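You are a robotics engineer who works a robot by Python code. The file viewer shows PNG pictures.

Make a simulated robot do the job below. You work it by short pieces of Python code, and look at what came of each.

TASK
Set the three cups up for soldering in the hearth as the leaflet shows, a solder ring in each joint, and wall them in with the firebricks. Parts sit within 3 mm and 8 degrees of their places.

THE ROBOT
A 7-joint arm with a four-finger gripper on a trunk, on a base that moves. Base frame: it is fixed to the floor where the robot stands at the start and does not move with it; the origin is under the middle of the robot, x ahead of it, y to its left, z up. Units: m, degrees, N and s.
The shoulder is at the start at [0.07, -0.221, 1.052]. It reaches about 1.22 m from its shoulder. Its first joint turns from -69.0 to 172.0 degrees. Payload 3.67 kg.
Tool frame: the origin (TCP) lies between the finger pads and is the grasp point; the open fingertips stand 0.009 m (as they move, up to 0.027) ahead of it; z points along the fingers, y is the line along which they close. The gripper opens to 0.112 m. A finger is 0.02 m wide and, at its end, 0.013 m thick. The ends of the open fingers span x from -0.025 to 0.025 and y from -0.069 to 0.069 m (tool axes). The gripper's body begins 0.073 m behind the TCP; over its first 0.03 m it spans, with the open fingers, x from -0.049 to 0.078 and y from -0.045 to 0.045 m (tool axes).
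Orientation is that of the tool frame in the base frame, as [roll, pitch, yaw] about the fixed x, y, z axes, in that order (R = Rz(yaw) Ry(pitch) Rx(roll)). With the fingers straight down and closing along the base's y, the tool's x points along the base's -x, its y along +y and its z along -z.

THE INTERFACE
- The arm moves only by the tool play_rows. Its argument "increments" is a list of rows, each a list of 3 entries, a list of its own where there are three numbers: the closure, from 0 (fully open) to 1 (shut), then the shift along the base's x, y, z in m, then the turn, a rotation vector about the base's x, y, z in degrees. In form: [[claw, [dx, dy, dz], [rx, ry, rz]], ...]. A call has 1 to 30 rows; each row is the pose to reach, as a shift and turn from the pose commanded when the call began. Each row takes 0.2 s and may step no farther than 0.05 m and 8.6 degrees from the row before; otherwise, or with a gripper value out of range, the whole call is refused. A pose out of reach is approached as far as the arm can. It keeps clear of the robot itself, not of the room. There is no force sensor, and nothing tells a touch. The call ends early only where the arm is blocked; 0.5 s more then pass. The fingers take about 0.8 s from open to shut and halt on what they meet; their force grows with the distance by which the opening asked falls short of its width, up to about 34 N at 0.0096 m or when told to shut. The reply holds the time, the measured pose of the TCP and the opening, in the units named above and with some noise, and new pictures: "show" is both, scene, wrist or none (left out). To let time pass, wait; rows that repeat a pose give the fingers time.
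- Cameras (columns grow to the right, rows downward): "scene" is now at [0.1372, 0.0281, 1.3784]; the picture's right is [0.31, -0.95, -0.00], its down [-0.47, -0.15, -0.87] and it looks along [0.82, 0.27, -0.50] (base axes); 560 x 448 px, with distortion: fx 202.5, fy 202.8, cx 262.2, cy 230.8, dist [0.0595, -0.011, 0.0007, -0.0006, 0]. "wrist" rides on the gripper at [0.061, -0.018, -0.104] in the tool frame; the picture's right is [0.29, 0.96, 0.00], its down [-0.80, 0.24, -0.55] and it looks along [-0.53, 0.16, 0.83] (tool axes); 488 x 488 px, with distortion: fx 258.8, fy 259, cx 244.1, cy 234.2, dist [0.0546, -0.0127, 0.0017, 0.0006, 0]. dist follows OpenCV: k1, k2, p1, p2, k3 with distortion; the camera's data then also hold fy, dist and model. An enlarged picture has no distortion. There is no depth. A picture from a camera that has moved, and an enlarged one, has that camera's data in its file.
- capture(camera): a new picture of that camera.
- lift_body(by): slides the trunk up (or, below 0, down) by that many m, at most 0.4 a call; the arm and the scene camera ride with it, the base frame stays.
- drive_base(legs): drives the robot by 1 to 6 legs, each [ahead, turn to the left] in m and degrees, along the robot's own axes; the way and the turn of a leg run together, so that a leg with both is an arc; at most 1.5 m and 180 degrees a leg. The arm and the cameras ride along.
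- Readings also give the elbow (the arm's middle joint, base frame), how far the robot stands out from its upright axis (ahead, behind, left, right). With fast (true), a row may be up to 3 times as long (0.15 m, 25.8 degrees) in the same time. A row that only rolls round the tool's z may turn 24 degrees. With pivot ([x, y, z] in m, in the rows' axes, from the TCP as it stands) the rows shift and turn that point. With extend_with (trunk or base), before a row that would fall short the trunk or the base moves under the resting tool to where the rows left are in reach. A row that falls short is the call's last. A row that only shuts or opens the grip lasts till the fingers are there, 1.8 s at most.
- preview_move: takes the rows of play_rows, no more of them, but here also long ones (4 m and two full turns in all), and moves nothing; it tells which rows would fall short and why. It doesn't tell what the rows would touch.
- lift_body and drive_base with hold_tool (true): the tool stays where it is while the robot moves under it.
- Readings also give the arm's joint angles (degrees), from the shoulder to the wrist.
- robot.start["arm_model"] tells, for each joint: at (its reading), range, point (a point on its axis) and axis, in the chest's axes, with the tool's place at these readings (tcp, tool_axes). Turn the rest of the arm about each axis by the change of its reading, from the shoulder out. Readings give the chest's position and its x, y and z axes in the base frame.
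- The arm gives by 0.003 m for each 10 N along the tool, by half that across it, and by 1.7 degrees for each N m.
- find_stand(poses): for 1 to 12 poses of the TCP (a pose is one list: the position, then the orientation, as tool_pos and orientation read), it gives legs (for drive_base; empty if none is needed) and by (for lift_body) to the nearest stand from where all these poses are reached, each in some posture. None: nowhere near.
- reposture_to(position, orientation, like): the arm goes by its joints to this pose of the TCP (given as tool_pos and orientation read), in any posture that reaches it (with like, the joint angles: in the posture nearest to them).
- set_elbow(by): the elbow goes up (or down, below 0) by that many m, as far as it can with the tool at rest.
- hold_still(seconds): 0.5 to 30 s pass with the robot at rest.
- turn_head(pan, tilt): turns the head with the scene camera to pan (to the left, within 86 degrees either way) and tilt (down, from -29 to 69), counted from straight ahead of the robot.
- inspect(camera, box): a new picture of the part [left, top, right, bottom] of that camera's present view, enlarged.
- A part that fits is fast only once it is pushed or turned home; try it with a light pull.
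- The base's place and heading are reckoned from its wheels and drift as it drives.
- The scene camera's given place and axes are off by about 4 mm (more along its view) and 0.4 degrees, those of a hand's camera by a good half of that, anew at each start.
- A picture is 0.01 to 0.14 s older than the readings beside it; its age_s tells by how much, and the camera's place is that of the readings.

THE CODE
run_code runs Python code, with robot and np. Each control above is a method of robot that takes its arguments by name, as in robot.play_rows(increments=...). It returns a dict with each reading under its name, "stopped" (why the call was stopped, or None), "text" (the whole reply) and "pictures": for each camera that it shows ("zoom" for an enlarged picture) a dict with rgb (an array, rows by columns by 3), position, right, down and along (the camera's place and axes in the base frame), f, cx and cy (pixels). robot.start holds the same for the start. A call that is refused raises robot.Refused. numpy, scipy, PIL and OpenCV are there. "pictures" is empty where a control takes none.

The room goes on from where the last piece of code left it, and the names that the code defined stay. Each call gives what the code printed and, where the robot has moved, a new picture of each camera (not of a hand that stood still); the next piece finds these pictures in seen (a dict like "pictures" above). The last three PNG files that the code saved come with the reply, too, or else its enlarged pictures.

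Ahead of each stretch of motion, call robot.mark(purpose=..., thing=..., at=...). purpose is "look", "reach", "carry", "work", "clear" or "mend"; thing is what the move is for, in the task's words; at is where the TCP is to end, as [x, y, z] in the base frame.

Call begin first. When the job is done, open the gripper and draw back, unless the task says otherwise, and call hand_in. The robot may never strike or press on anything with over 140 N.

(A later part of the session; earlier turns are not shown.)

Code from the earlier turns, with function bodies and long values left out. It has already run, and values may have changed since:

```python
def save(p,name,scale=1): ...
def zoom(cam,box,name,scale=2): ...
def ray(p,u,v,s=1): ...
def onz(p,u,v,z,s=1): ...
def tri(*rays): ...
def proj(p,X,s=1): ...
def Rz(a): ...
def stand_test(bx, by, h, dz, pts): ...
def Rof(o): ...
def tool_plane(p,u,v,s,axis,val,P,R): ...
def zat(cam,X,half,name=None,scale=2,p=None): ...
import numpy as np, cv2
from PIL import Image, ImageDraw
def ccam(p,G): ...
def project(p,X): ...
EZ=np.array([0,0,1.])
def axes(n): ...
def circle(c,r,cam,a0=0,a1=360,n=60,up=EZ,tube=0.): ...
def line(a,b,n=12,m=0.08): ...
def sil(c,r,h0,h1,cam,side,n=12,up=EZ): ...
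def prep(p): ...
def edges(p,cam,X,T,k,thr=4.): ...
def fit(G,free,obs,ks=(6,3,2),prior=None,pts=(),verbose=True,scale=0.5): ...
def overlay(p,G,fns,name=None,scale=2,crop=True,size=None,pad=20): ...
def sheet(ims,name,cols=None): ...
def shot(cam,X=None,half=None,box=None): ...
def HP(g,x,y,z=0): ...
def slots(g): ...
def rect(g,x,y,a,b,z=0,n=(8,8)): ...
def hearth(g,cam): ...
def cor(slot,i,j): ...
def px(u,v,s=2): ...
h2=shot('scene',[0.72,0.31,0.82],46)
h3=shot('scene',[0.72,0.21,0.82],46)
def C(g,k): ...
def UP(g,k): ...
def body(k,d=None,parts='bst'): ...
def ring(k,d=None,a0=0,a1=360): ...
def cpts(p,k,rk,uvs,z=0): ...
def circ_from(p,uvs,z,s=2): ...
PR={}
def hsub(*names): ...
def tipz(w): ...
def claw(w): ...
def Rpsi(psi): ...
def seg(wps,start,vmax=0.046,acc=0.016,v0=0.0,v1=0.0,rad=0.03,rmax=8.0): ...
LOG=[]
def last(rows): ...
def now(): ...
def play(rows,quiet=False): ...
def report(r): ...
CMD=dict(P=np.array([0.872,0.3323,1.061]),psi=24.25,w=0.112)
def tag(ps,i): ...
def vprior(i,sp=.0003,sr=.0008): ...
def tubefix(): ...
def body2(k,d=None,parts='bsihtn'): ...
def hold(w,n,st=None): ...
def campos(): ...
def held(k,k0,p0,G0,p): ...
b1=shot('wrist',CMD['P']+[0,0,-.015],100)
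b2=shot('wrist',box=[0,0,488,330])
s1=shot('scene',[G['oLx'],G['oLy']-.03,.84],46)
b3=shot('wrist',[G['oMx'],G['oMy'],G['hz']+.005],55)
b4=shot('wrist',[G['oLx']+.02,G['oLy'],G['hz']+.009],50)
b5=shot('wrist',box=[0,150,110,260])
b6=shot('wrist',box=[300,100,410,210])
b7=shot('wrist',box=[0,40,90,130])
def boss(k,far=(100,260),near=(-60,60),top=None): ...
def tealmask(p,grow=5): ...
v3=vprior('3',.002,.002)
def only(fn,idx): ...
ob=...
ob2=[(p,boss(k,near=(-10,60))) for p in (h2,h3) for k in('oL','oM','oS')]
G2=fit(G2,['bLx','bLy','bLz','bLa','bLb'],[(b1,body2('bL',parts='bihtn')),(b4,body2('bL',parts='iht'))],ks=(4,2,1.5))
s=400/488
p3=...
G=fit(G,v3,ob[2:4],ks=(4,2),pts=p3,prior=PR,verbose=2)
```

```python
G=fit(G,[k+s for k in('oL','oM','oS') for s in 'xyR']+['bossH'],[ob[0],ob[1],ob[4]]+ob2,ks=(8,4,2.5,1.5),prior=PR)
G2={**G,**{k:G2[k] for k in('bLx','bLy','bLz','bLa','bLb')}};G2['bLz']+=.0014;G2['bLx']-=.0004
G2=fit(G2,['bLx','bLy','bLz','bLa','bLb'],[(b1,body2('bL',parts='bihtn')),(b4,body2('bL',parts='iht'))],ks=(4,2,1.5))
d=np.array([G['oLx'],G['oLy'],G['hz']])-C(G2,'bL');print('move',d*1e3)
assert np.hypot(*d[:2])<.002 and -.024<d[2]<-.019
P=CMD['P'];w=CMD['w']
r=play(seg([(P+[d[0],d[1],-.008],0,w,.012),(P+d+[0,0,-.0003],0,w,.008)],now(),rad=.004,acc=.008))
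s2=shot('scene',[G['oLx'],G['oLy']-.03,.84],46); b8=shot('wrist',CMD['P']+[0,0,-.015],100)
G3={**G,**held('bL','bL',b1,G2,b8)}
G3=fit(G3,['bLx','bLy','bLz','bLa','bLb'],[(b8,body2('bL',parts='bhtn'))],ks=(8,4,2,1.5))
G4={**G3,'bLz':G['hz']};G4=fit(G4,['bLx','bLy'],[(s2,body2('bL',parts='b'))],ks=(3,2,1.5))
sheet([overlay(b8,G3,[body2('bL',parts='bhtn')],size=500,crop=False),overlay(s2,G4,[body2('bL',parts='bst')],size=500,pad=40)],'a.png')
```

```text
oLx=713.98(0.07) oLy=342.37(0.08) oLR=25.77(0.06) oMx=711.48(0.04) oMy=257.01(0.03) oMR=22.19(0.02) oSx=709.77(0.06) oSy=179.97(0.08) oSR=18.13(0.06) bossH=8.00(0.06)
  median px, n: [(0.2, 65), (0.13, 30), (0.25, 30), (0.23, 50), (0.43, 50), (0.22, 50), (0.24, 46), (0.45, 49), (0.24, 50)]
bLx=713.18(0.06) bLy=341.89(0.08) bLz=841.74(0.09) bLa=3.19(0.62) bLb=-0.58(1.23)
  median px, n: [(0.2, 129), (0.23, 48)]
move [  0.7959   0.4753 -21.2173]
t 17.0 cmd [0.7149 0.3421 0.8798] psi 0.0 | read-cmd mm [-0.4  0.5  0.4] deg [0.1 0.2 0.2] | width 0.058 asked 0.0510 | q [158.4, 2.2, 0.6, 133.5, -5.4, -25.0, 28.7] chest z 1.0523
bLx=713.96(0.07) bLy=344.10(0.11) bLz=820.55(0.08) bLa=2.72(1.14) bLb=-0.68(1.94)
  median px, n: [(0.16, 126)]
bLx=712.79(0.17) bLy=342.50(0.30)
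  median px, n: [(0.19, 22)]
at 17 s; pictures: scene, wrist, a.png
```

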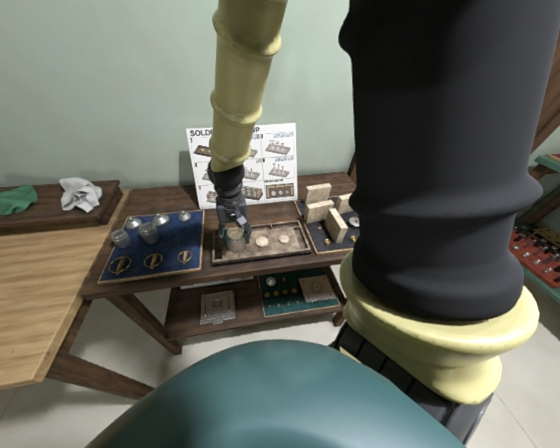

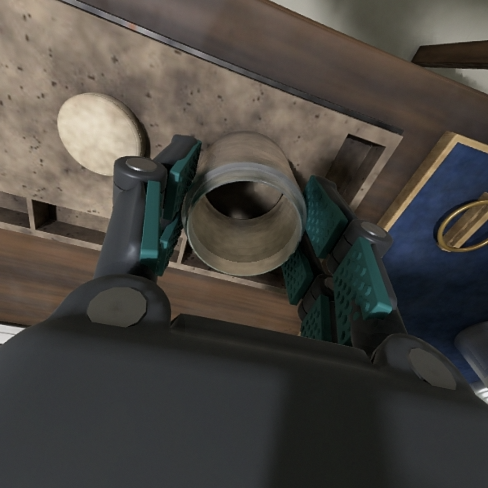

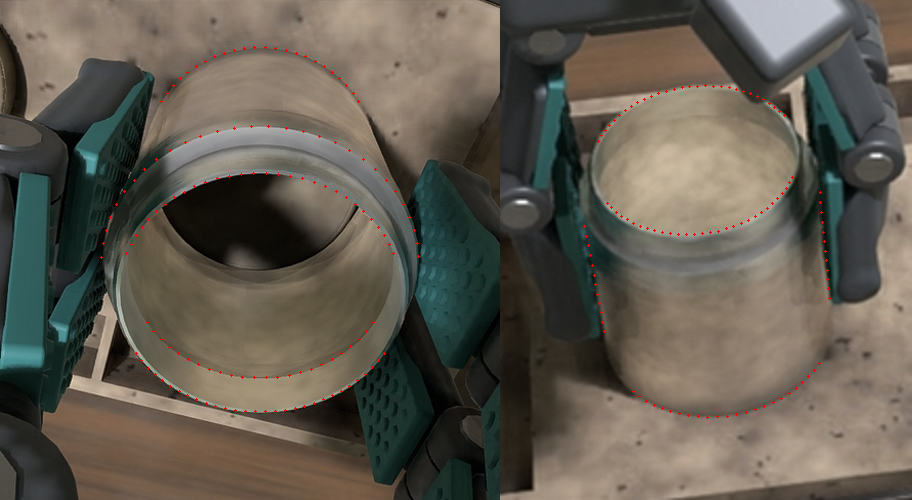

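```python
def gripmask(p,w):
    """mask of the hand in a wrist picture: teal pads plus projected finger boxes and the body"""
    cam=ccam({k:v for k,v in p.items() if k!='id'},G);A=np.stack([p['right'],p['down'],p['along']],1)
    Rt_=A@CT.T;Pt=np.array(p['position'])-Rt_@np.array([.0615,-.0185,-.103])
    m=np.zeros(p['rgb'].shape[:2],np.uint8);tz=tipz(w);kz=tz-.049
    def hull(pts):
        X=Pt+np.array(pts)@Rt_.T
        if ((X-cam['position'])@cam['along']).min()<.005: return
        cv2.fillConvexPoly(m,cv2.convexHull(np.clip(project(cam,X),-5000,5000).astype(np.int32)),1)
    for s in(-1,1):
        hull([[x,s*y,z] for x in(-.027,.027) for y,z in((w/2-.002,tz+.002),(w/2+.016,tz+.002),(w/2+.024,kz+.006),(w/2+.024,kz-.008),(w/2-.002,kz))])
        hull([[x,s*y,z] for x in(-.027,.027) for y,z in((w/2+.024,kz-.006),(w/2-.003,kz),(.014,-.07),(.04,-.08))])
    hull([[x,y,z] for x in(-.03,.03) for y in(-.04,.04) for z in(-.068,-.08)])
    p['mask']=m>0;return p
w0=robot.start['pictures']['wrist']
CT=np.array([[0.29,0.957,0],[-0.7965,0.241,-0.5545],[-0.5305,0.161,0.832]]).T   # camera axes in the tool frame
U_,_,V_=np.linalg.svd(CT);CT=U_@V_
def masksolid(p,c,r,h,Gx=None):
    cam=ccam(p,Gx or G);t=np.linspace(0,2*np.pi,40);X=np.vstack([np.c_[c[0]+r*np.cos(t),c[1]+r*np.sin(t),np.full(40,c[2]+z)] for z in(0,h)])
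    m=(p['mask'] if p.get('mask') is not None else np.zeros(p['rgb'].shape[:2],bool)).astype(np.uint8)
    if ((X-cam['position'])@cam['along']).min()>.005: cv2.fillConvexPoly(m,cv2.convexHull(np.clip(project(cam,X),-5000,5000).astype(np.int32)),1)
    p['mask']=m>0
def hearth_d(g,cam):
    o=[]
    for k,(x,y,a,b) in slots(g).items():
        P=[HP(g,x-a,y-b),HP(g,x+a,y-b),HP(g,x+a,y+b),HP(g,x-a,y+b)]
        o+=[line(P[i],P[(i+1)%4],max(5,int(np.linalg.norm(P[i]-P[(i+1)%4])/0.004)),0.1) for i in range(4)]
    return o
NV=[10]
def newview():
    NV[0]+=1;return str(NV[0])
def locate(solids=(),bosses=(),name=None):
    """pictures of the hearth from the wrist; fits this view's shift; returns its id"""
    i=newview();ps=tag([shot('wrist',box=[0,20,244,264+0]),shot('wrist',box=[244,40,488,284])],i)
    for p in ps:
        gripmask(p,LOG[-1][1]['gripper_width'])
        for c,r_,h in solids: masksolid(p,c,r_+.003,h)
    v=vprior(i,.001,.001)
    fn=lambda g,cam:hearth_d(g,cam)+[c for k in bosses for c in boss(k,near=None)(g,cam)]
    g=fit(G,v[:3],[(p,fn) for p in ps],ks=(6,3),prior=PR,verbose=0)
    g=fit(g,v,[(p,fn) for p in ps],ks=(2,1.5),prior=PR,verbose=2);G.update({k:g[k] for k in v})
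    if name:
        ims=[]
        for p in ps:
            q=dict(p);q['rgb']=np.where(p['mask'][...,None],p['rgb']//2,p['rgb']);ims.append(overlay(q,G,[fn],crop=False,scale=1))
        sheet(ims,name)
    return i
i=locate([(C(G3,'bL'),.03,.066)],['oM'],'a.png')
b8['id']=i
G3={**G,**{k:G3[k] for k in('bLx','bLy','bLz','bLa','bLb')}}
for j in range(3): G3['bL'+'xyz'[j]]+=G['v%s_%d'%(i,j)]
G3=fit(G3,['bLx','bLy','bLz','bLa','bLb'],[(b8,body2('bL',parts='bhtn'))],ks=(4,2,1.5))
```

```text
v11_0=-1.05(0.19) v11_1=-1.58(0.21) v11_2=0.23(0.13) v11_3=0.27(0.90) v11_4=0.52(0.92) v11_5=-1.76(0.69)
  median px, n: [(0.25, 39), (0.53, 18)]
bLx=712.86(0.07) bLy=342.46(0.11) bLz=820.75(0.08) bLa=3.24(1.14) bLb=-0.97(1.94)
  median px, n: [(0.16, 126)]
at 17 s; pictures: a.png
```

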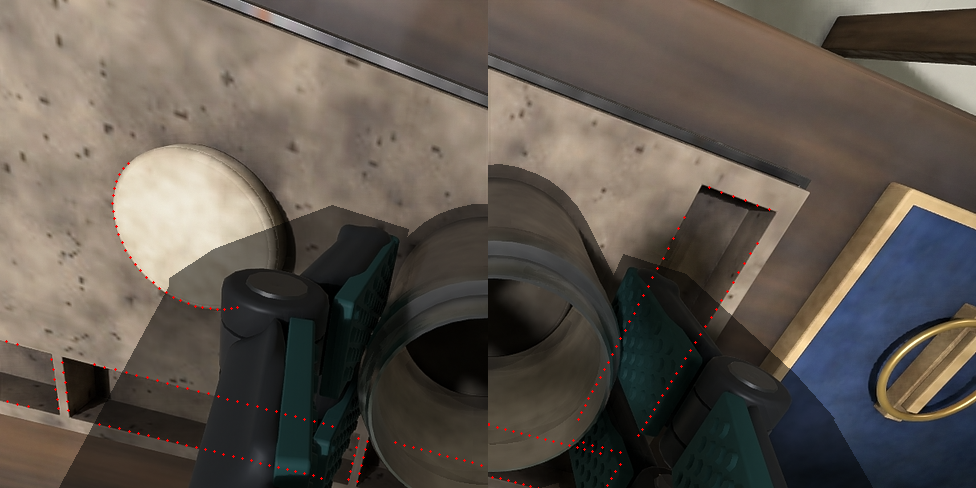

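```python
G.update({k:G3[k] for k in('bLx','bLy')});G['bLz']=G['hz']
G['oLx']=.7134
for k in('bM','bS'):
    G[k+'z']=.8088
G.update(bMH=.048,bMJ=.0467,bMB=.0252,bMN=.0218,bMI=.021,bMR=.0258,bMT=.0563,bSH=.040,bSJ=.0387,bSB=.0212,bSN=.0178,bSI=.017,bSR=.0218,bST=.0483)
s3=shot('scene',[0.80,0.66,0.83],46)
for k in('bM','bS'): G=fit(G,[k+'x',k+'y',k+'T'],[(s3,body2(k,parts='bst'))],ks=(5,3,1.5))
P=CMD['P'].copy()
robot.mark(purpose='clear',thing='large cup body',at=list(P+[0,0,.05]))
rows=hold(0.066,1)+hold(0.070,1)
hov=np.array([G['bMx']+.001,G['bMy']-.0006,0.912])
rest=seg([(P+[0,0,.062],0,.070),(hov+[0,0,.03],0,.070),(hov,0,.070,.02)],last(rows),rad=[.018,.03])
k=next(i for i,x in enumerate(rest) if x[1][2]>P[2]+.05)
robot.mark(purpose='reach',thing='medium cup body (after letting go of the large one)',at=[hov[0],hov[1],.863])
r=play(rows+rest)
m1=shot('wrist',C(G,'bM')+[0,0,.04],65)
G2=fit(G,['bMx','bMy'],[(m1,body2('bM'))],ks=(12,6,3))
G2=fit(G2,['bMx','bMy','bMB','bMH','bMJ','bMR','bMT','bMN','bMI'],[(m1,body2('bM'))],ks=(2,1.5))
print('rel cam',C(G2,'bM')-ccam(m1,G)['position'])
overlay(m1,G2,[body2('bM')],'a.png',size=500,crop=False)
```

```text
bMx=812.25(0.17) bMy=631.51(0.12) bMT=57.22(0.18)
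  median px, n: [(0.12, 103)]
bSx=805.08(0.18) bSy=719.52(0.14) bST=48.77(0.19)
  median px, n: [(0.14, 104)]
t 20.5 cmd [0.8133 0.6309 0.912 ] psi 0.0 | read-cmd mm [-0.5  0.4  0.4] deg [0.1 0.3 0.1] | width 0.0705 asked 0.0700 | q [145.1, -12.0, 13.5, 98.4, 2.7, -45.1, 40.0] chest z 1.0522
bMx=812.78(0.03) bMy=630.94(0.03)
  median px, n: [(0.86, 177)]
bMx=812.56(0.12) bMy=630.84(0.04) bMB=25.24(0.13) bMH=49.93(0.30) bMJ=48.37(0.35) bMR=25.74(0.08) bMT=57.49(0.43) bMN=22.06(0.17) bMI=20.92(0.08)
  median px, n: [(0.21, 174)]
rel cam [ 0.0612  0.018  -0.2066]
at 20 s; pictures: scene, wrist, a.png
```

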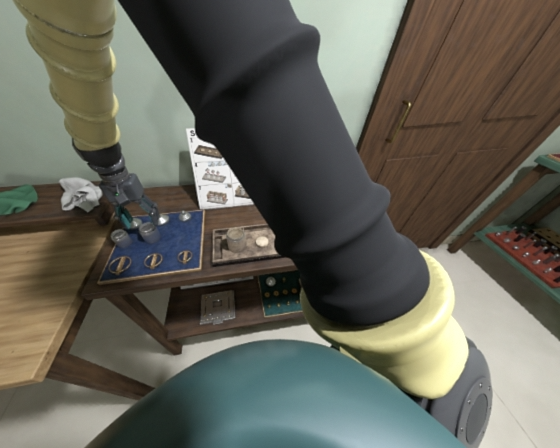

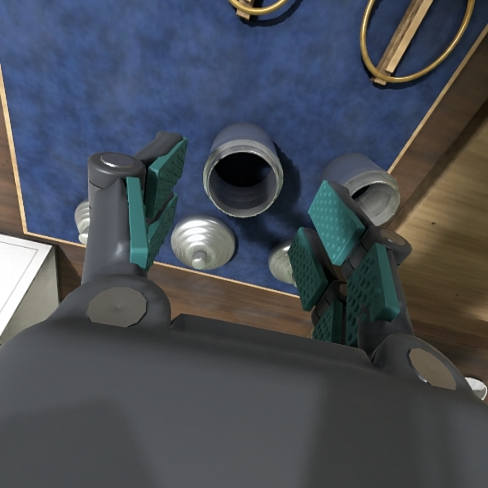

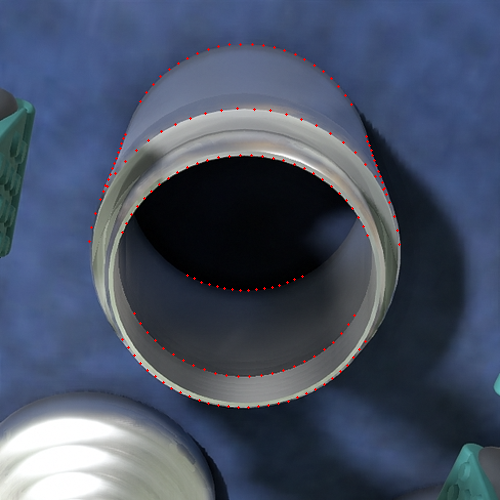

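```python
G.update({k:G2[k] for k in G2 if k.startswith('bM')})
dL1=shot('wrist',box=[160,200,250,290]); dL1['id']=m1['id']=newview()
GAX=np.array([.0615,.0189])   # grasp axis from the camera, psi=0
def rel(Gx,k,p): return C(Gx,k)-ccam({a:b for a,b in p.items()},Gx)['position']
d=rel(G2,'bM',m1)[:2]-GAX;print(d)
g=np.r_[CMD['P'][:2]+d,0.865]
robot.mark(purpose='reach',thing='medium cup body',at=list(g))
r=play(seg([(g,0,.066,.025)],now()))
m2=shot('wrist',C(G,'bM')+[0,0,.04],90)
G2=fit(G,['bMx','bMy','bMz'],[(m2,body2('bM'))],ks=(12,6,3,1.5))
print('rel cam',rel(G2,'bM',m2))
dL2=shot('wrist',box=[140,215,260,335]);dL2['id']=m2['id']=newview()
sheet([overlay(m2,G2,[body2('bM')],size=488,crop=False),dL1,dL2],'a.png')
```

```text
[-0.0003 -0.0009]
t 21.7 cmd [0.8129 0.63   0.865 ] psi 0.0 | read-cmd mm [-0.5  0.1  0.4] deg [0.2 0.3 0.1] | width 0.0665 asked 0.0660 | q [141.7, -12.7, 12.9, 99.2, 2.8, -40.9, 39.9] chest z 1.0522
bMx=813.07(0.05) bMy=631.08(0.03) bMz=808.82(0.09)
  median px, n: [(0.27, 173)]
rel cam [ 0.0615  0.0195 -0.1599]
at 22 s; pictures: scene, wrist, a.png
```

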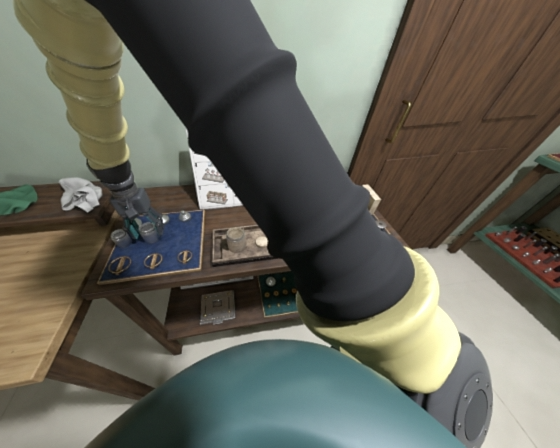

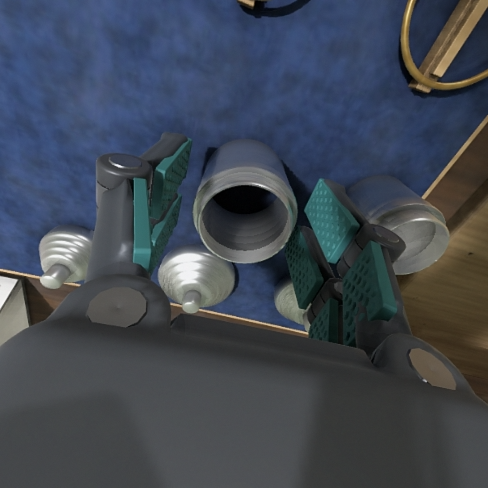

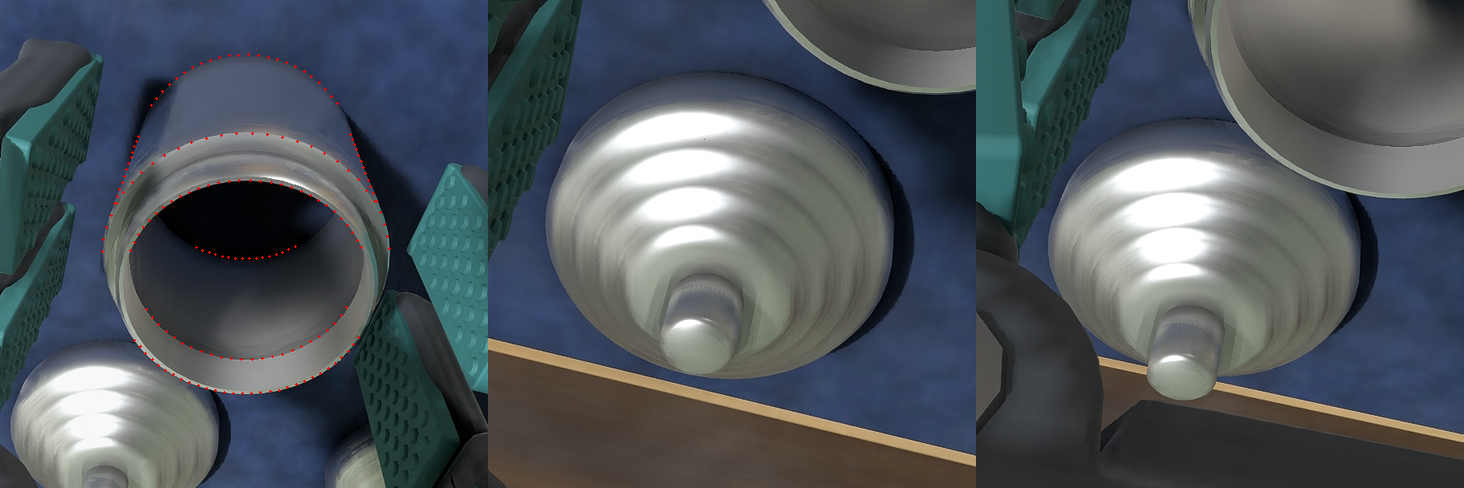

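```python
def carry(wgrip,lift_z,hover,psi1=None,thing='',final=None,nclose=2,rad=(.03,.03),via=None):
    psi1=CMD['psi'] if psi1 is None else psi1
    P=CMD['P'].copy();robot.mark(purpose='carry',thing=thing,at=list(final if final is not None else hover))
    rows=hold(wgrip,nclose);hover=np.array(hover)
    wps=[(P+[0,0,.012],CMD['psi'],wgrip,.02),(np.r_[P[:2],lift_z],CMD['psi'],wgrip)]+(via or [])+[(np.r_[hover[:2],lift_z],psi1,wgrip),(hover,psi1,wgrip,.03)]
    rr=[.003,rad[0]]+[.05]*len(via or [])+[rad[1]]
    rows+=seg(wps,last(rows),rad=rr)
    return play(rows)
G.update({k:G2[k] for k in('bMx','bMy','bMz')})
Gm=dict(G)
t=np.array([G['oMx']+.0015,G['oMy']-.0006,.865+G['hz']-.8088])
r=carry(.043,.972,t+[0,0,.021],thing='medium cup body to the middle boss',final=t,rad=(.04,.022))
def measure_body(k,ok,p0,G0,solids,bosses,half=90):
    i=locate(solids+[(CMD['P']+[0,0,-.06],G[k+'R'],.06)],bosses)
    p=shot('wrist',CMD['P']+[0,0,-.015],half);p['id']=i
    g={**G,**held(k,k,p0,G0,p)}
    g=fit(g,[k+s for s in 'xy'],[(p,body2(k,parts='bihtn'))],ks=(8,4),verbose=0)
    g=fit(g,[k+s for s in 'xyzab'],[(p,body2(k,parts='bihtn'))],ks=(3,2,1.5))
    return p,g
m3,G3=measure_body('bM','oM',m2,Gm,[(C(G,'bL'),.03,.066)],['oS'])
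G4=fit(G3,['oMx','oMy'],[(m3,boss('oM',far=(140,220),near=None))],ks=(4,2,1.5))
s4=shot('scene',[G['oMx'],G['oMy'],.84],46)
G5=fit(G3,['bMx','bMy'],[(s4,body2('bM',parts='b'))],ks=(3,2,1.5))
G5=fit(G5,['bLx','bLy'],[(s4,body2('bL',parts='bst'))],ks=(3,2,1.5))
sheet([overlay(m3,G4,[body2('bM',parts='bihtn'),boss('oM',far=(140,220),near=None)],size=500,crop=False),overlay(s4,G5,[body2('bM',parts='b'),body2('bL',parts='bst'),boss('oS')],size=700)],'a.png')
```

```text
t 26.3 cmd [0.713  0.2564 0.8977] psi 0.0 | read-cmd mm [ 0.3 -0.1 -0.2] deg [0.2 0.2 0.1] | width 0.0506 asked 0.0430 | q [162.4, 1.7, -11.1, 136.8, 4.2, -25.8, 9.1] chest z 1.0518
v14_0=-1.43(0.19) v14_1=-0.86(0.21) v14_2=0.33(0.12) v14_3=0.43(0.72) v14_4=0.75(0.89) v14_5=0.56(0.51)
  median px, n: [(0.18, 88), (0.06, 16)]
bMx=711.87(0.07) bMy=257.19(0.11) bMz=840.73(0.11) bMa=0.39(1.14) bMb=-1.46(2.08)
  median px, n: [(0.4, 128)]
oMx=711.59(0.07) oMy=257.03(0.15)
  median px, n: [(0.13, 30)]
bMx=712.25(0.17) bMy=257.12(0.26)
  median px, n: [(0.07, 24)]
bLx=713.16(0.12) bLy=342.67(0.10)
  median px, n: [(0.38, 105)]
at 26 s; pictures: scene, wrist, a.png
```

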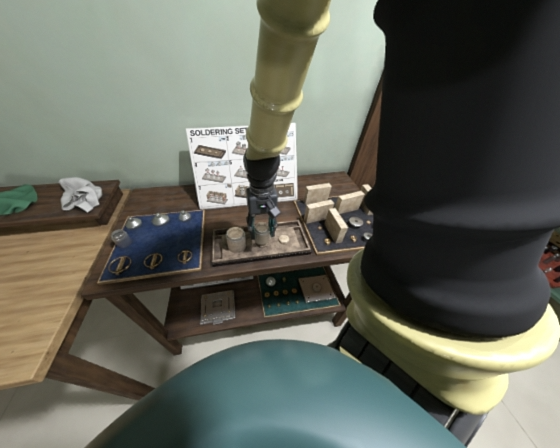

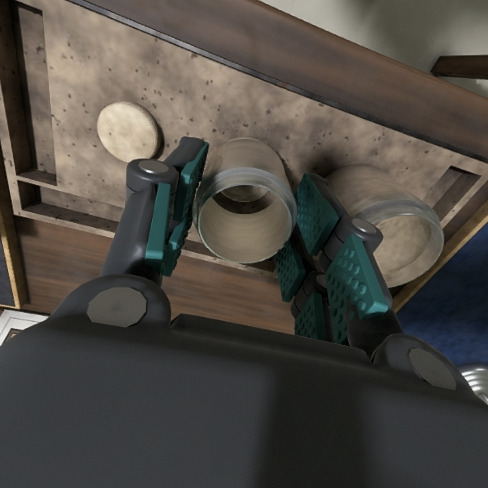

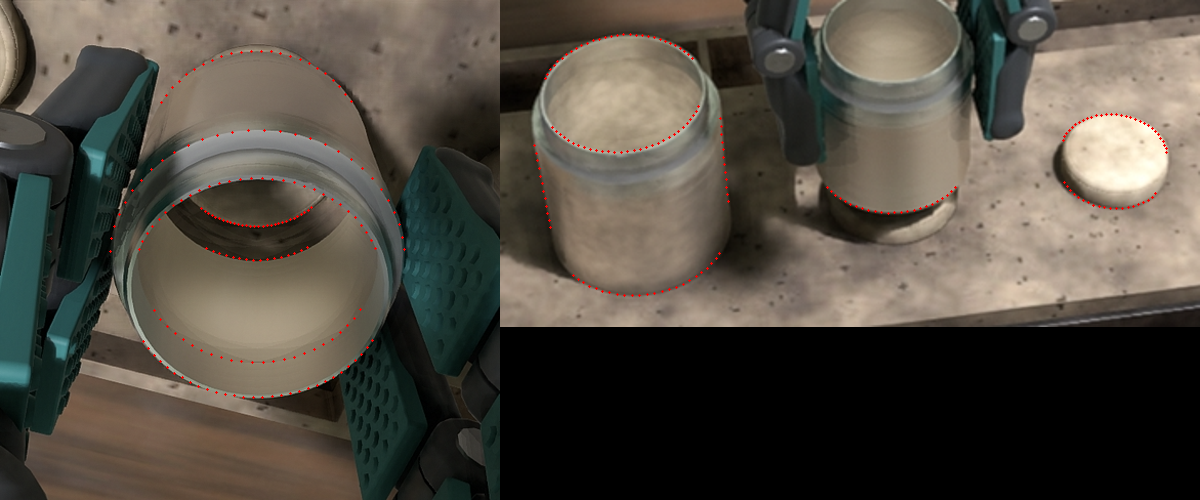

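```python
P=CMD['P'];w=CMD['w']
r=play(seg([(P+[0,0,G['hz']-G3['bMz']-.0003],0,w,.009)],now(),acc=.008))
def measure_down(k,p0,G0,solids,bosses,half=90):
    i=locate(solids+[(CMD['P']+[0,0,-.06],G[k+'R'],.06)],bosses)
    p=shot('wrist',CMD['P']+[0,0,-.015],half);p['id']=i
    g={**G,**held(k,k,p0,G0,p)}
    g=fit(g,[k+s for s in 'xyzab'],[(p,body2(k,parts='bhtn'))],ks=(4,2,1.5))
    return p,g
m4,G4=measure_down('bM',m3,G3,[(C(G,'bL'),.03,.066)],['oS'])
s5=shot('scene',[G['oMx'],G['oMy'],.84],46)
G5=fit({**G4,'bMz':G['hz']},['bMx','bMy'],[(s5,body2('bM',parts='bt'))],ks=(3,2,1.5))
sheet([overlay(s5,G5,[body2('bM',parts='bt')],size=300,pad=30)],'a.png')
```

```text
t 27.4 cmd [0.713  0.2564 0.8772] psi 0.0 | read-cmd mm [0.2 0.1 1.2] deg [0.2 0.3 0.1] | width 0.0506 asked 0.0430 | q [160.1, 2.3, -11.0, 137.2, 4.3, -23.0, 9.0] chest z 1.0518
v15_0=0.07(0.19) v15_1=0.21(0.22) v15_2=0.01(0.12) v15_3=0.17(0.78) v15_4=0.51(0.90) v15_5=-0.20(0.62)
  median px, n: [(0.16, 67), (0.13, 11)]
bMx=711.53(0.09) bMy=256.60(0.09) bMz=820.35(0.10) bMa=-2.08(1.41) bMb=5.79(1.89)
  median px, n: [(0.38, 137)]
bMx=711.31(0.13) bMy=256.81(0.19)
  median px, n: [(0.5, 81)]
at 27 s; pictures: scene, wrist, a.png
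```

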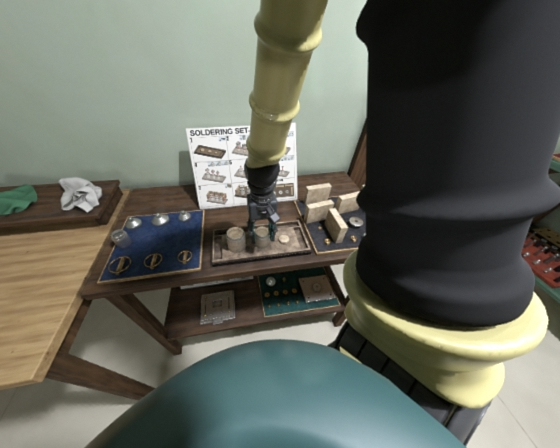

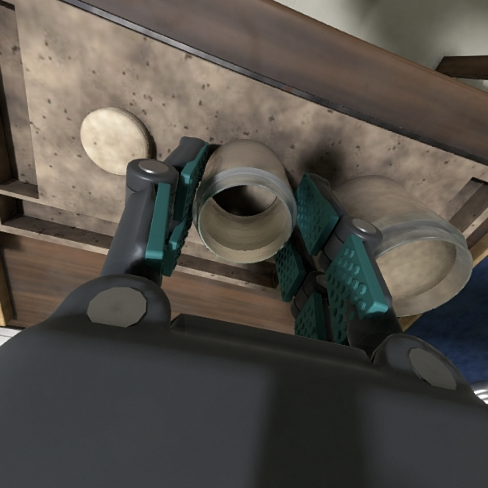

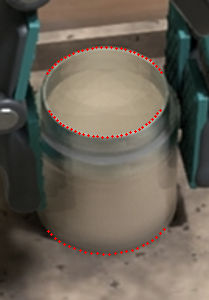

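```python
src=open('mot.py').read().replace("    return [(q[4],q[:3],q[3]) for q in Q]","""    ws=sorted(set(np.round([k[4] for k in K],5)));out=[];cur=K[0][4];tg=[k[4] for k in K[1:]]
    for q in Q:   # the opening goes in whole steps, to the next waypoint's value
        if abs(q[4]-cur)>1e-6:
            nx=[x for x in tg if abs(x-cur)>1e-6]
            if nx and (nx[0]-cur)*(q[4]-cur)>0: cur=nx[0];tg=tg[tg.index(cur):]
        out.append((cur,q[:3],q[3]))
    return out""")
keep=LOG;open('mot.py','w').write(src);exec(src);LOG=keep
G.update({k:G4[k] for k in('bMx','bMy')});G['bMz']=G['hz']
def leave(wopen,clear_z,hover,wnext,thing_left,thing_next,final,psi1=None,rad=(.02,.03),via=None,nopen=2,top=None):
    psi1=CMD['psi'] if psi1 is None else psi1
    P=CMD['P'].copy();hover=np.array(hover)
    rows=hold(wopen,nopen)
    top=top if top is not None else max(hover[2]+.03,clear_z-.02)
    wps=[(P+[0,0,.01],CMD['psi'],wopen,.02),(np.r_[P[:2],clear_z],CMD['psi'],wopen)]+(via or [])+[(np.r_[hover[:2],top],psi1,wnext),(hover,psi1,wnext,.025)]
    rest=seg(wps,last(rows),rad=[.003,rad[0]]+[.05]*len(via or [])+[rad[1]])
    robot.mark(purpose='reach',thing=thing_next+' (after letting go of '+thing_left+')',at=list(final))
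    return play(rows+rest)
hov=np.array([G['bSx']+.001,G['bSy']-.001,0.903])
r=leave(.060,.952,hov,.060,'the medium body','small cup body',[hov[0],hov[1],.86])
m1=shot('wrist',C(G,'bS')+[0,0,.035],60)
G['bSH']=.041;G['bSJ']=.0395
G2=fit(G,['bSx','bSy'],[(m1,body2('bS'))],ks=(12,6,3))
G2=fit(G2,['bSx','bSy','bSB','bSH','bSJ','bSR','bST','bSN','bSI'],[(m1,body2('bS'))],ks=(3,2,1.5))
print('rel cam',rel(G2,'bS',m1))
dM1=shot('wrist',box=[180,195,270,285]); dM1['id']=m1['id']=newview()
sheet([overlay(m1,G2,[body2('bS')],size=488,crop=False),dM1],'a.png')
```

```text
t 32.1 cmd [0.8061 0.7185 0.903 ] psi 0.0 | read-cmd mm [-2.4  1.3  0.7] deg [0.2 0.3 0.1] | width 0.0597 asked 0.0600 | q [139.6, -13.4, 20.0, 89.0, -4.1, -49.0, 50.5] chest z 1.0517
bSx=805.35(0.02) bSy=719.51(0.02)
  median px, n: [(0.45, 177)]
bSx=805.30(0.11) bSy=719.47(0.04) bSB=21.04(0.12) bSH=41.36(0.26) bSJ=39.76(0.33) bSR=21.85(0.07) bST=48.97(0.39) bSN=18.08(0.15) bSI=16.99(0.08)
  median px, n: [(0.24, 173)]
rel cam [ 0.0618  0.0177 -0.1972]
at 32 s; pictures: scene, wrist, a.png
```

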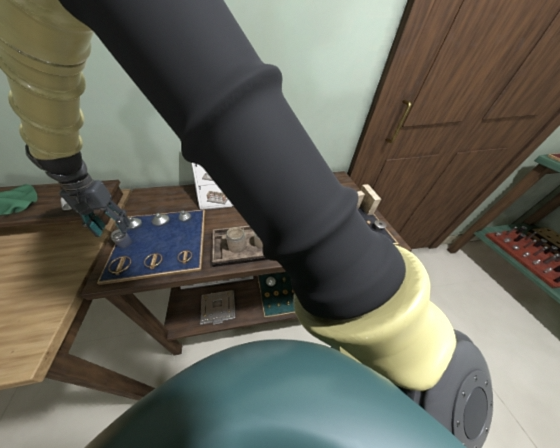

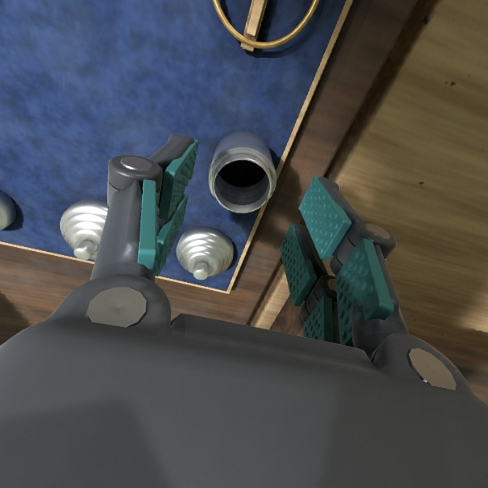

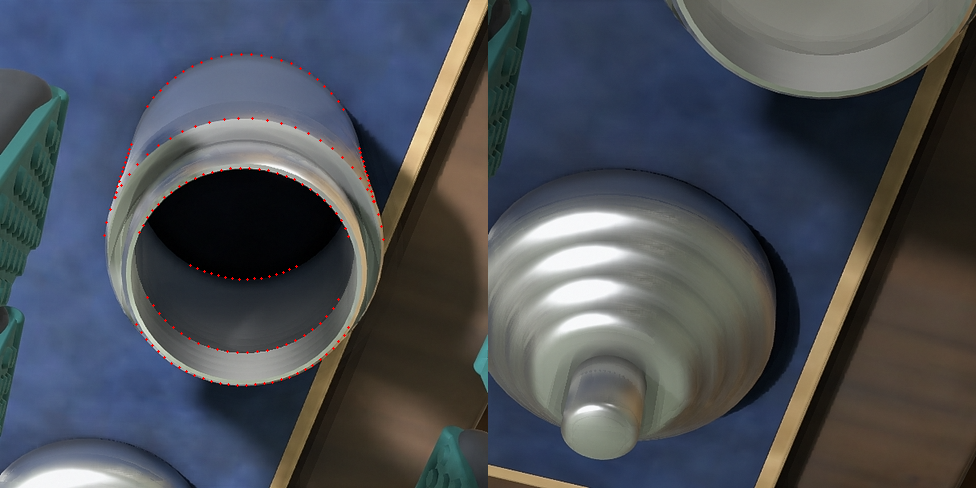

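```python
G.update({k:G2[k] for k in G2 if k.startswith('bS')})
dM1b=shot('wrist',box=[165,210,247,292]); dM1b['id']=dM1['id']
g=np.r_[CMD['P'][:2]+[0,-.0005],0.860]
robot.mark(purpose='reach',thing='small cup body',at=list(g))
r=play(seg([(g,0,.060,.025)],now()))
m2=shot('wrist',C(G,'bS')+[0,0,.035],80)
G2=fit(G,['bSx','bSy','bSz'],[(m2,body2('bS'))],ks=(12,6,3,1.5))
d=rel(G2,'bS',m2);print('rel cam',d)
assert np.abs(d[:2]-GAX).max()<.002 and abs(G2['bSz']-.8088)<.002
dM2=shot('wrist',box=[145,220,245,320]);dM2['id']=m2['id']=newview()
Gm=dict(G2)
t=np.array([G['oSx']+.0017,G['oSy']-.0003,.860+G['hz']-.8088])
r=carry(.035,.968,t+[0,0,.021],thing='small cup body to the small boss',final=t,rad=(.04,.02))
SOL=lambda:[(C(G,'bL'),.03,.066),(C(G,'bM'),.026,.058)]
m3,G3=measure_body('bS','oS',m2,Gm,SOL(),[],half=80)
G4=fit(G3,['oSx','oSy'],[(m3,boss('oS',far=(145,215),near=None))],ks=(4,2,1.5))
s4=shot('scene',[G['oSx'],G['oSy']+.04,.84],46)
G5=fit(G3,['bSx','bSy'],[(s4,body2('bS',parts='b'))],ks=(3,2,1.5))
G5=fit(G5,['bMx','bMy'],[(s4,body2('bM',parts='bst'))],ks=(3,2,1.5))
sheet([overlay(m3,G4,[body2('bS',parts='bihtn'),boss('oS',far=(145,215),near=None)],size=450,crop=False),overlay(s4,G5,[body2('bS',parts='b'),body2('bM',parts='bst')],size=500)],'a.png')
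```

```text
t 33.2 cmd [0.8061 0.718  0.86  ] psi 0.0 | read-cmd mm [0.6 0.3 0.1] deg [0.2 0.3 0.1] | width 0.0597 asked 0.0600 | q [136.7, -14.2, 19.0, 89.6, -4.2, -45.5, 50.4] chest z 1.0518
bSx=804.67(0.05) bSy=718.06(0.03) bSz=808.90(0.10)
  median px, n: [(0.37, 175)]
rel cam [ 0.0604  0.0195 -0.1546]
t 38.7 cmd [0.7115 0.1797 0.8927] psi 0.0 | read-cmd mm [-1.   1.2 -0.9] deg [0.2 0.3 0.1] | width 0.0419 asked 0.0350 | q [162.8, 3.5, -21.4, 138.6, 7.7, -24.5, -4.4] chest z 1.0517
v18_0=-0.13(0.20) v18_1=0.48(0.23) v18_2=-0.87(0.46) v18_3=0.20(0.97) v18_4=0.04(0.97) v18_5=0.07(0.97)
  median px, n: [(0.16, 29), (0.13, 2)]
bSx=709.13(0.07) bSy=180.83(0.09) bSz=840.39(0.11) bSa=1.98(1.16) bSb=1.97(1.94)
  median px, n: [(0.37, 145)]
oSx=709.81(0.06) oSy=180.05(0.14)
  median px, n: [(0.07, 30)]
bSx=709.61(0.18) bSy=180.75(0.25)
  median px, n: [(0.07, 24)]
bMx=710.65(0.11) bMy=257.06(0.10)
  median px, n: [(0.2, 107)]
at 39 s; pictures: scene, wrist, a.png
```

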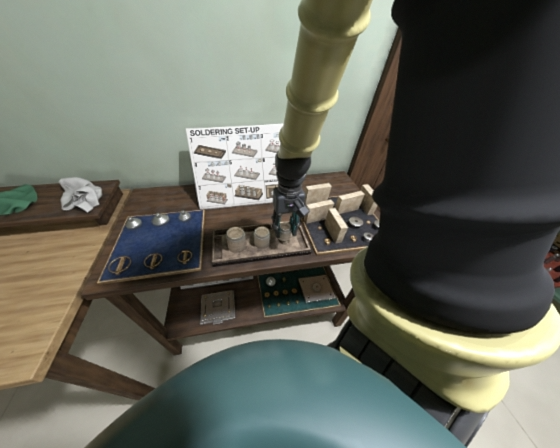

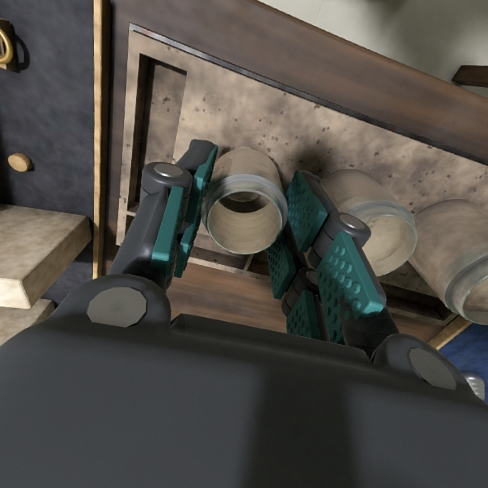

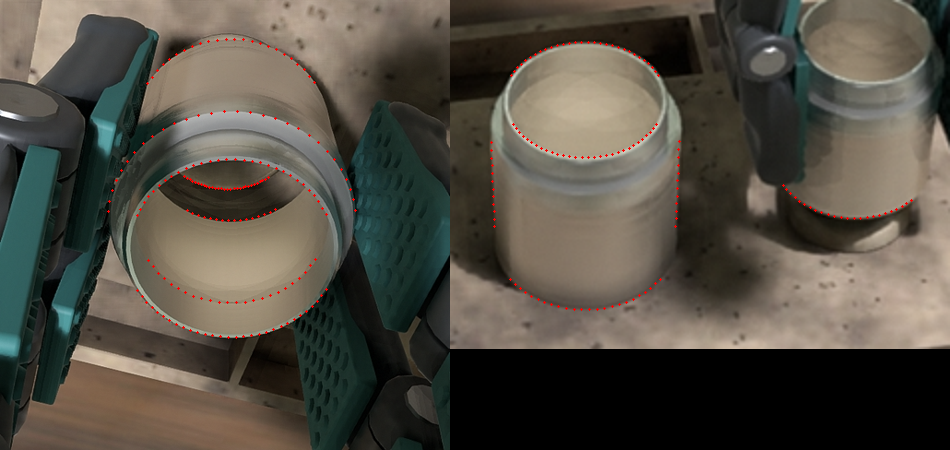

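```python
P=CMD['P'];w=CMD['w'];d=np.array([.0008,-.0005,G['hz']-G3['bSz']-.0004])
r=play(seg([(P+[d[0],d[1],-.008],0,w,.012),(P+d,0,w,.008)],now(),rad=.004,acc=.008))
m4,G4=measure_down('bS',m3,G3,SOL(),[],half=80)
s5=shot('scene',[G['oSx'],G['oSy'],.84],46)
G5=fit({**G4,'bSz':G['hz']},['bSx','bSy'],[(s5,body2('bS',parts='bt'))],ks=(3,2,1.5))
sheet([overlay(s5,G5,[body2('bS',parts='bt')],size=300,pad=30)],'a.png')
```

```text
t 39.8 cmd [0.7123 0.1792 0.8725] psi 0.0 | read-cmd mm [-0.4  0.   0.9] deg [0.2 0.3 0.1] | width 0.0419 asked 0.0350 | q [160.5, 4.7, -21.1, 138.7, 7.7, -21.8, -4.5] chest z 1.0517
v19_0=-0.01(1.00) v19_1=-0.53(0.20) v19_2=0.05(0.28) v19_3=0.03(0.98) v19_4=-0.05(0.99) v19_5=0.25(0.95)
  median px, n: [(0.2, 23), (0.13, 8)]
bSx=712.22(0.08) bSy=179.55(0.09) bSz=821.01(0.11) bSa=0.44(1.42) bSb=3.66(2.04)
  median px, n: [(0.31, 135)]
bSx=710.33(0.12) bSy=179.17(0.15)
  median px, n: [(0.26, 78)]
at 40 s; pictures: scene, wrist, a.png
```

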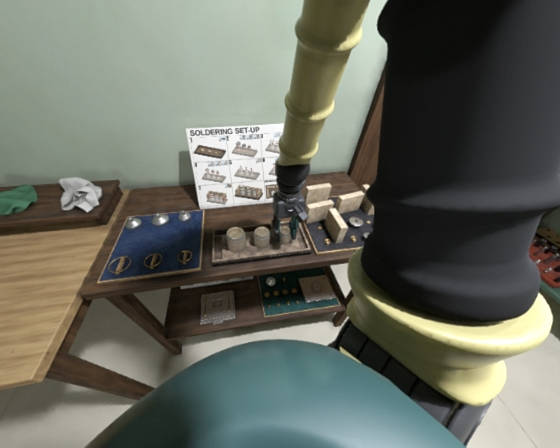

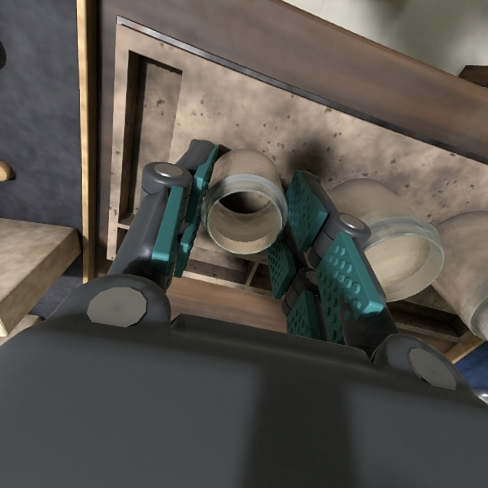

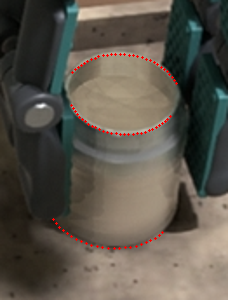

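```python
G.update({k:G5[k] for k in('bSx','bSy')});G['bSz']=G['hz']
G['rLz']=G['rMz'];G['rLt']=.00148
s3=shot('scene',[0.70,0.62,0.82],52)
for k in('rL','rM','rS'): G=fit(G,[k+'x',k+'y']+(['rLR'] if k=='rL' else []),[(s3,ring(k))],ks=(3,2,1.5))
hov=np.array([G['rLx']+.001,G['rLy']-.001,0.868])
r=leave(.052,.948,hov,.072,'the small body','large solder ring',[hov[0],hov[1],.841],top=.925,rad=(.022,.035))
m1=shot('wrist',C(G,'rL'),70)
G2=fit(G,['rLx','rLy'],[(m1,ring('rL'))],ks=(10,5,3),verbose=0)
G2=fit(G2,['rLx','rLy','rLz','rLt'],[(m1,ring('rL'))],ks=(3,2,1.5))
print('rel cam',rel(G2,'rL',m1))
f2=shot('wrist',box=[285,165,375,255]);f3=shot('wrist',box=[275,210,365,300])
sheet([overlay(m1,G2,[ring('rL')],size=488,crop=False),f2,f3],'a.png')
```

```text
rLx=706.24(0.13) rLy=702.43(0.11) rLR=28.55(0.07)
  median px, n: [(0.3, 100)]
rMx=704.14(0.11) rMy=607.42(0.10)
  median px, n: [(0.21, 98)]
rSx=702.18(0.12) rSy=512.45(0.10)
  median px, n: [(0.2, 100)]
t 44.3 cmd [0.7072 0.7014 0.868 ] psi 0.0 | read-cmd mm [-0.2  1.  -1.1] deg [0.2 0.2 0.1] | width 0.0719 asked 0.0720 | q [143.5, -13.6, 26.2, 102.2, -8.3, -39.8, 59.3] chest z 1.0522
rLx=707.28(0.05) rLy=702.07(0.03) rLz=818.94(0.11) rLt=1.50(0.02)
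  median px, n: [(0.13, 98)]
rel cam [ 0.062   0.0189 -0.1522]
at 44 s; pictures: scene, wrist, a.png
```

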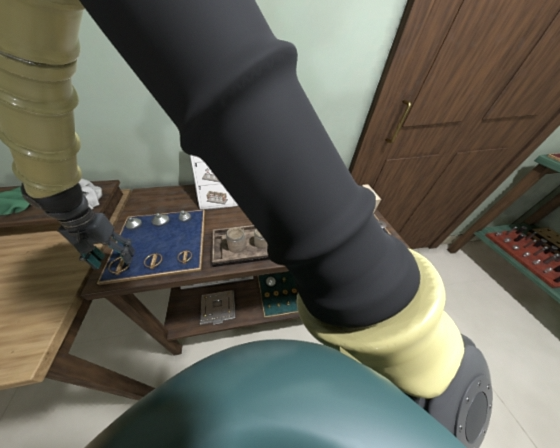

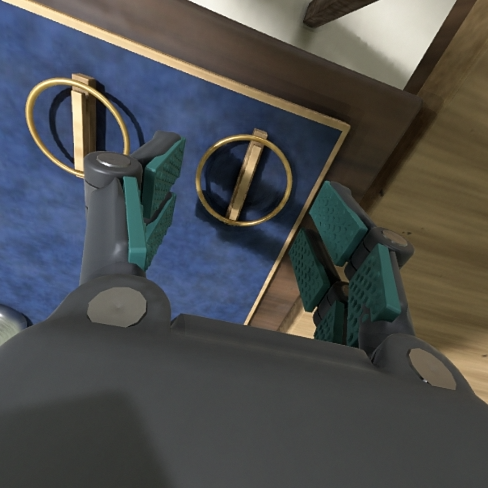

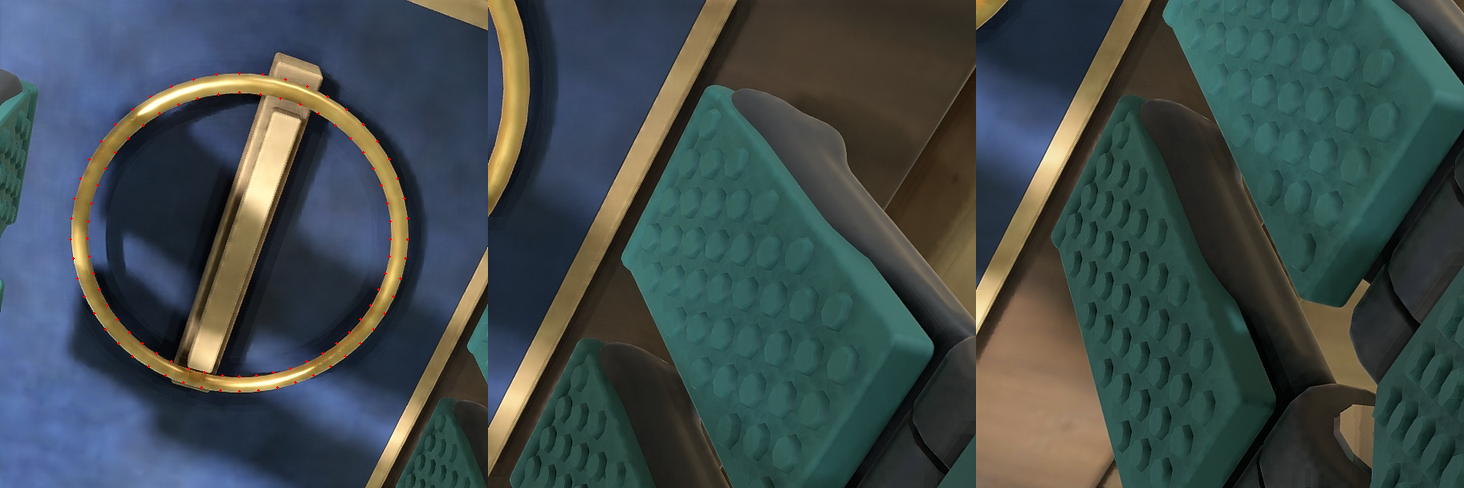

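```python
def cam_tool_ray(p,u,v):
    c=ccam({k:x for k,x in p.items() if k!='id'},G);o,d=ray(c,u,v);return Rpsi(CMD['psi']).T@d
for p,uv in [(f2,(219,88)),(f2,(134,262)),(f3,(144,97)),(f3,(75,241)),(f2,(446,345)),(f3,(297,405))]:
    d=cam_tool_ray(p,*uv);print(d*(0.0189+0.036)/d[1], 'model tip',tipz(.072))
f4=shot('wrist',box=[125,115,215,205]); s6=shot('scene',CMD['P']+[0,0,-.03],40)
sheet([f4,Image.fromarray(s6['rgb']).resize((896,712),Image.BICUBIC)],'a.png')
```

```text
[-0.0373  0.0549  0.1258] model tip 0.023234753829797995
[-0.0566  0.0549  0.1251] model tip 0.023234753829797995
[-0.0669  0.0549  0.1259] model tip 0.023234753829797995
[-0.0863  0.0549  0.1249] model tip 0.023234753829797995
[-0.034   0.0549  0.0758] model tip 0.023234753829797995
[-0.0618  0.0549  0.0756] model tip 0.023234753829797995
at 44 s; pictures: a.png
```

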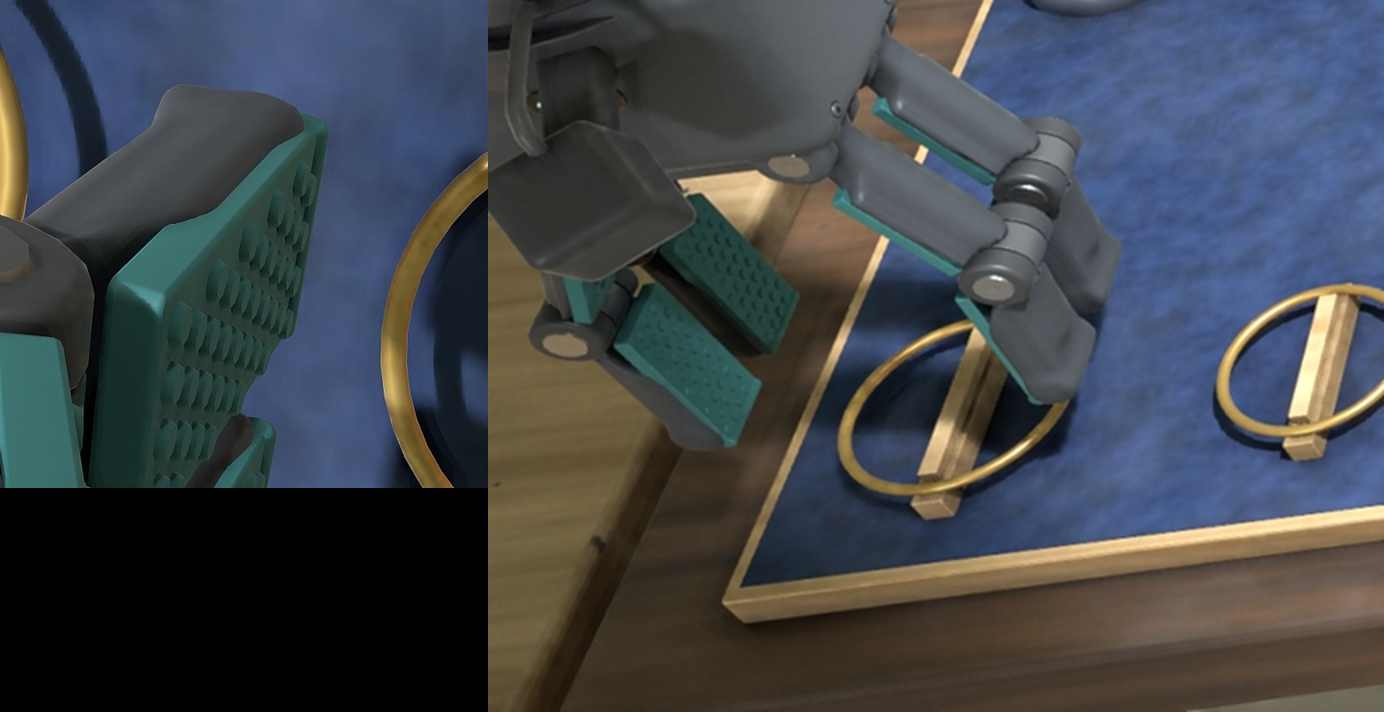

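```python
GAX=np.array([.0617,.0189])
def tipd(w): return .1033+tipz(w)
d=rel(G2,'rL',m1)
g=CMD['P']+np.r_[(d[:2]-GAX)*.8,d[2]+tipd(.059)-.0035]
robot.mark(purpose='reach',thing='large solder ring',at=list(g))
r=play(seg([(g,0,.072,.02)],now(),acc=.012))
m2=shot('wrist',C(G2,'rL'),80)
G3=fit(G2,['rLx','rLy'],[(m2,ring('rL'))],ks=(10,5,3),verbose=0)
G3=fit(G3,['rLx','rLy','rLz'],[(m2,ring('rL'))],ks=(3,2,1.5))
d=rel(G3,'rL',m2);print('rel cam',d)
assert np.abs(d[:2]-GAX).max()<.0015 and abs(d[2]+tipd(.059)-.0035)<.001
r=play(hold(.054,3))
m3=shot('wrist',C(G2,'rL'),80);tealmask(m3,3)
G4=fit({**G3,**held('rL','rL',m2,G3,m3)},['rL'+s for s in 'xyzab'],[(m3,ring('rL'))],ks=(6,3,2,1.5))
print('rel cam',rel(G4,'rL',m3))
s6=shot('scene',CMD['P']+[0,0,-.02],40)
sheet([overlay(m3,G4,[ring('rL')],size=488,crop=False),s6],'a.png')
```

```text
t 45.2 cmd [0.7075 0.7014 0.8409] psi 0.0 | read-cmd mm [-0.8  1.   0.6] deg [0.2 0.2 0.1] | width 0.0719 asked 0.0720 | q [141.4, -14.6, 25.3, 102.3, -8.3, -37.4, 59.3] chest z 1.0521
rLx=707.06(0.04) rLy=702.95(0.03) rLz=818.18(0.09)
  median px, n: [(0.16, 99)]
rel cam [ 0.0612  0.0185 -0.1248]
t 46.2 cmd [0.7075 0.7014 0.8409] psi 0.0 | read-cmd mm [ 0.1 -0.6 -0.1] deg [0.2 0.2 0.1] | width 0.0586 asked 0.0540 | q [141.4, -14.5, 25.3, 102.4, -8.3, -37.4, 59.3] chest z 1.0521
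rLx=706.92(0.06) rLy=702.06(0.04) rLz=819.82(0.16) rLa=-1.01(4.29) rLb=10.81(3.88)
  median px, n: [(0.19, 91)]
rel cam [ 0.061   0.019  -0.1251]
at 46 s; pictures: scene, wrist, a.png
```

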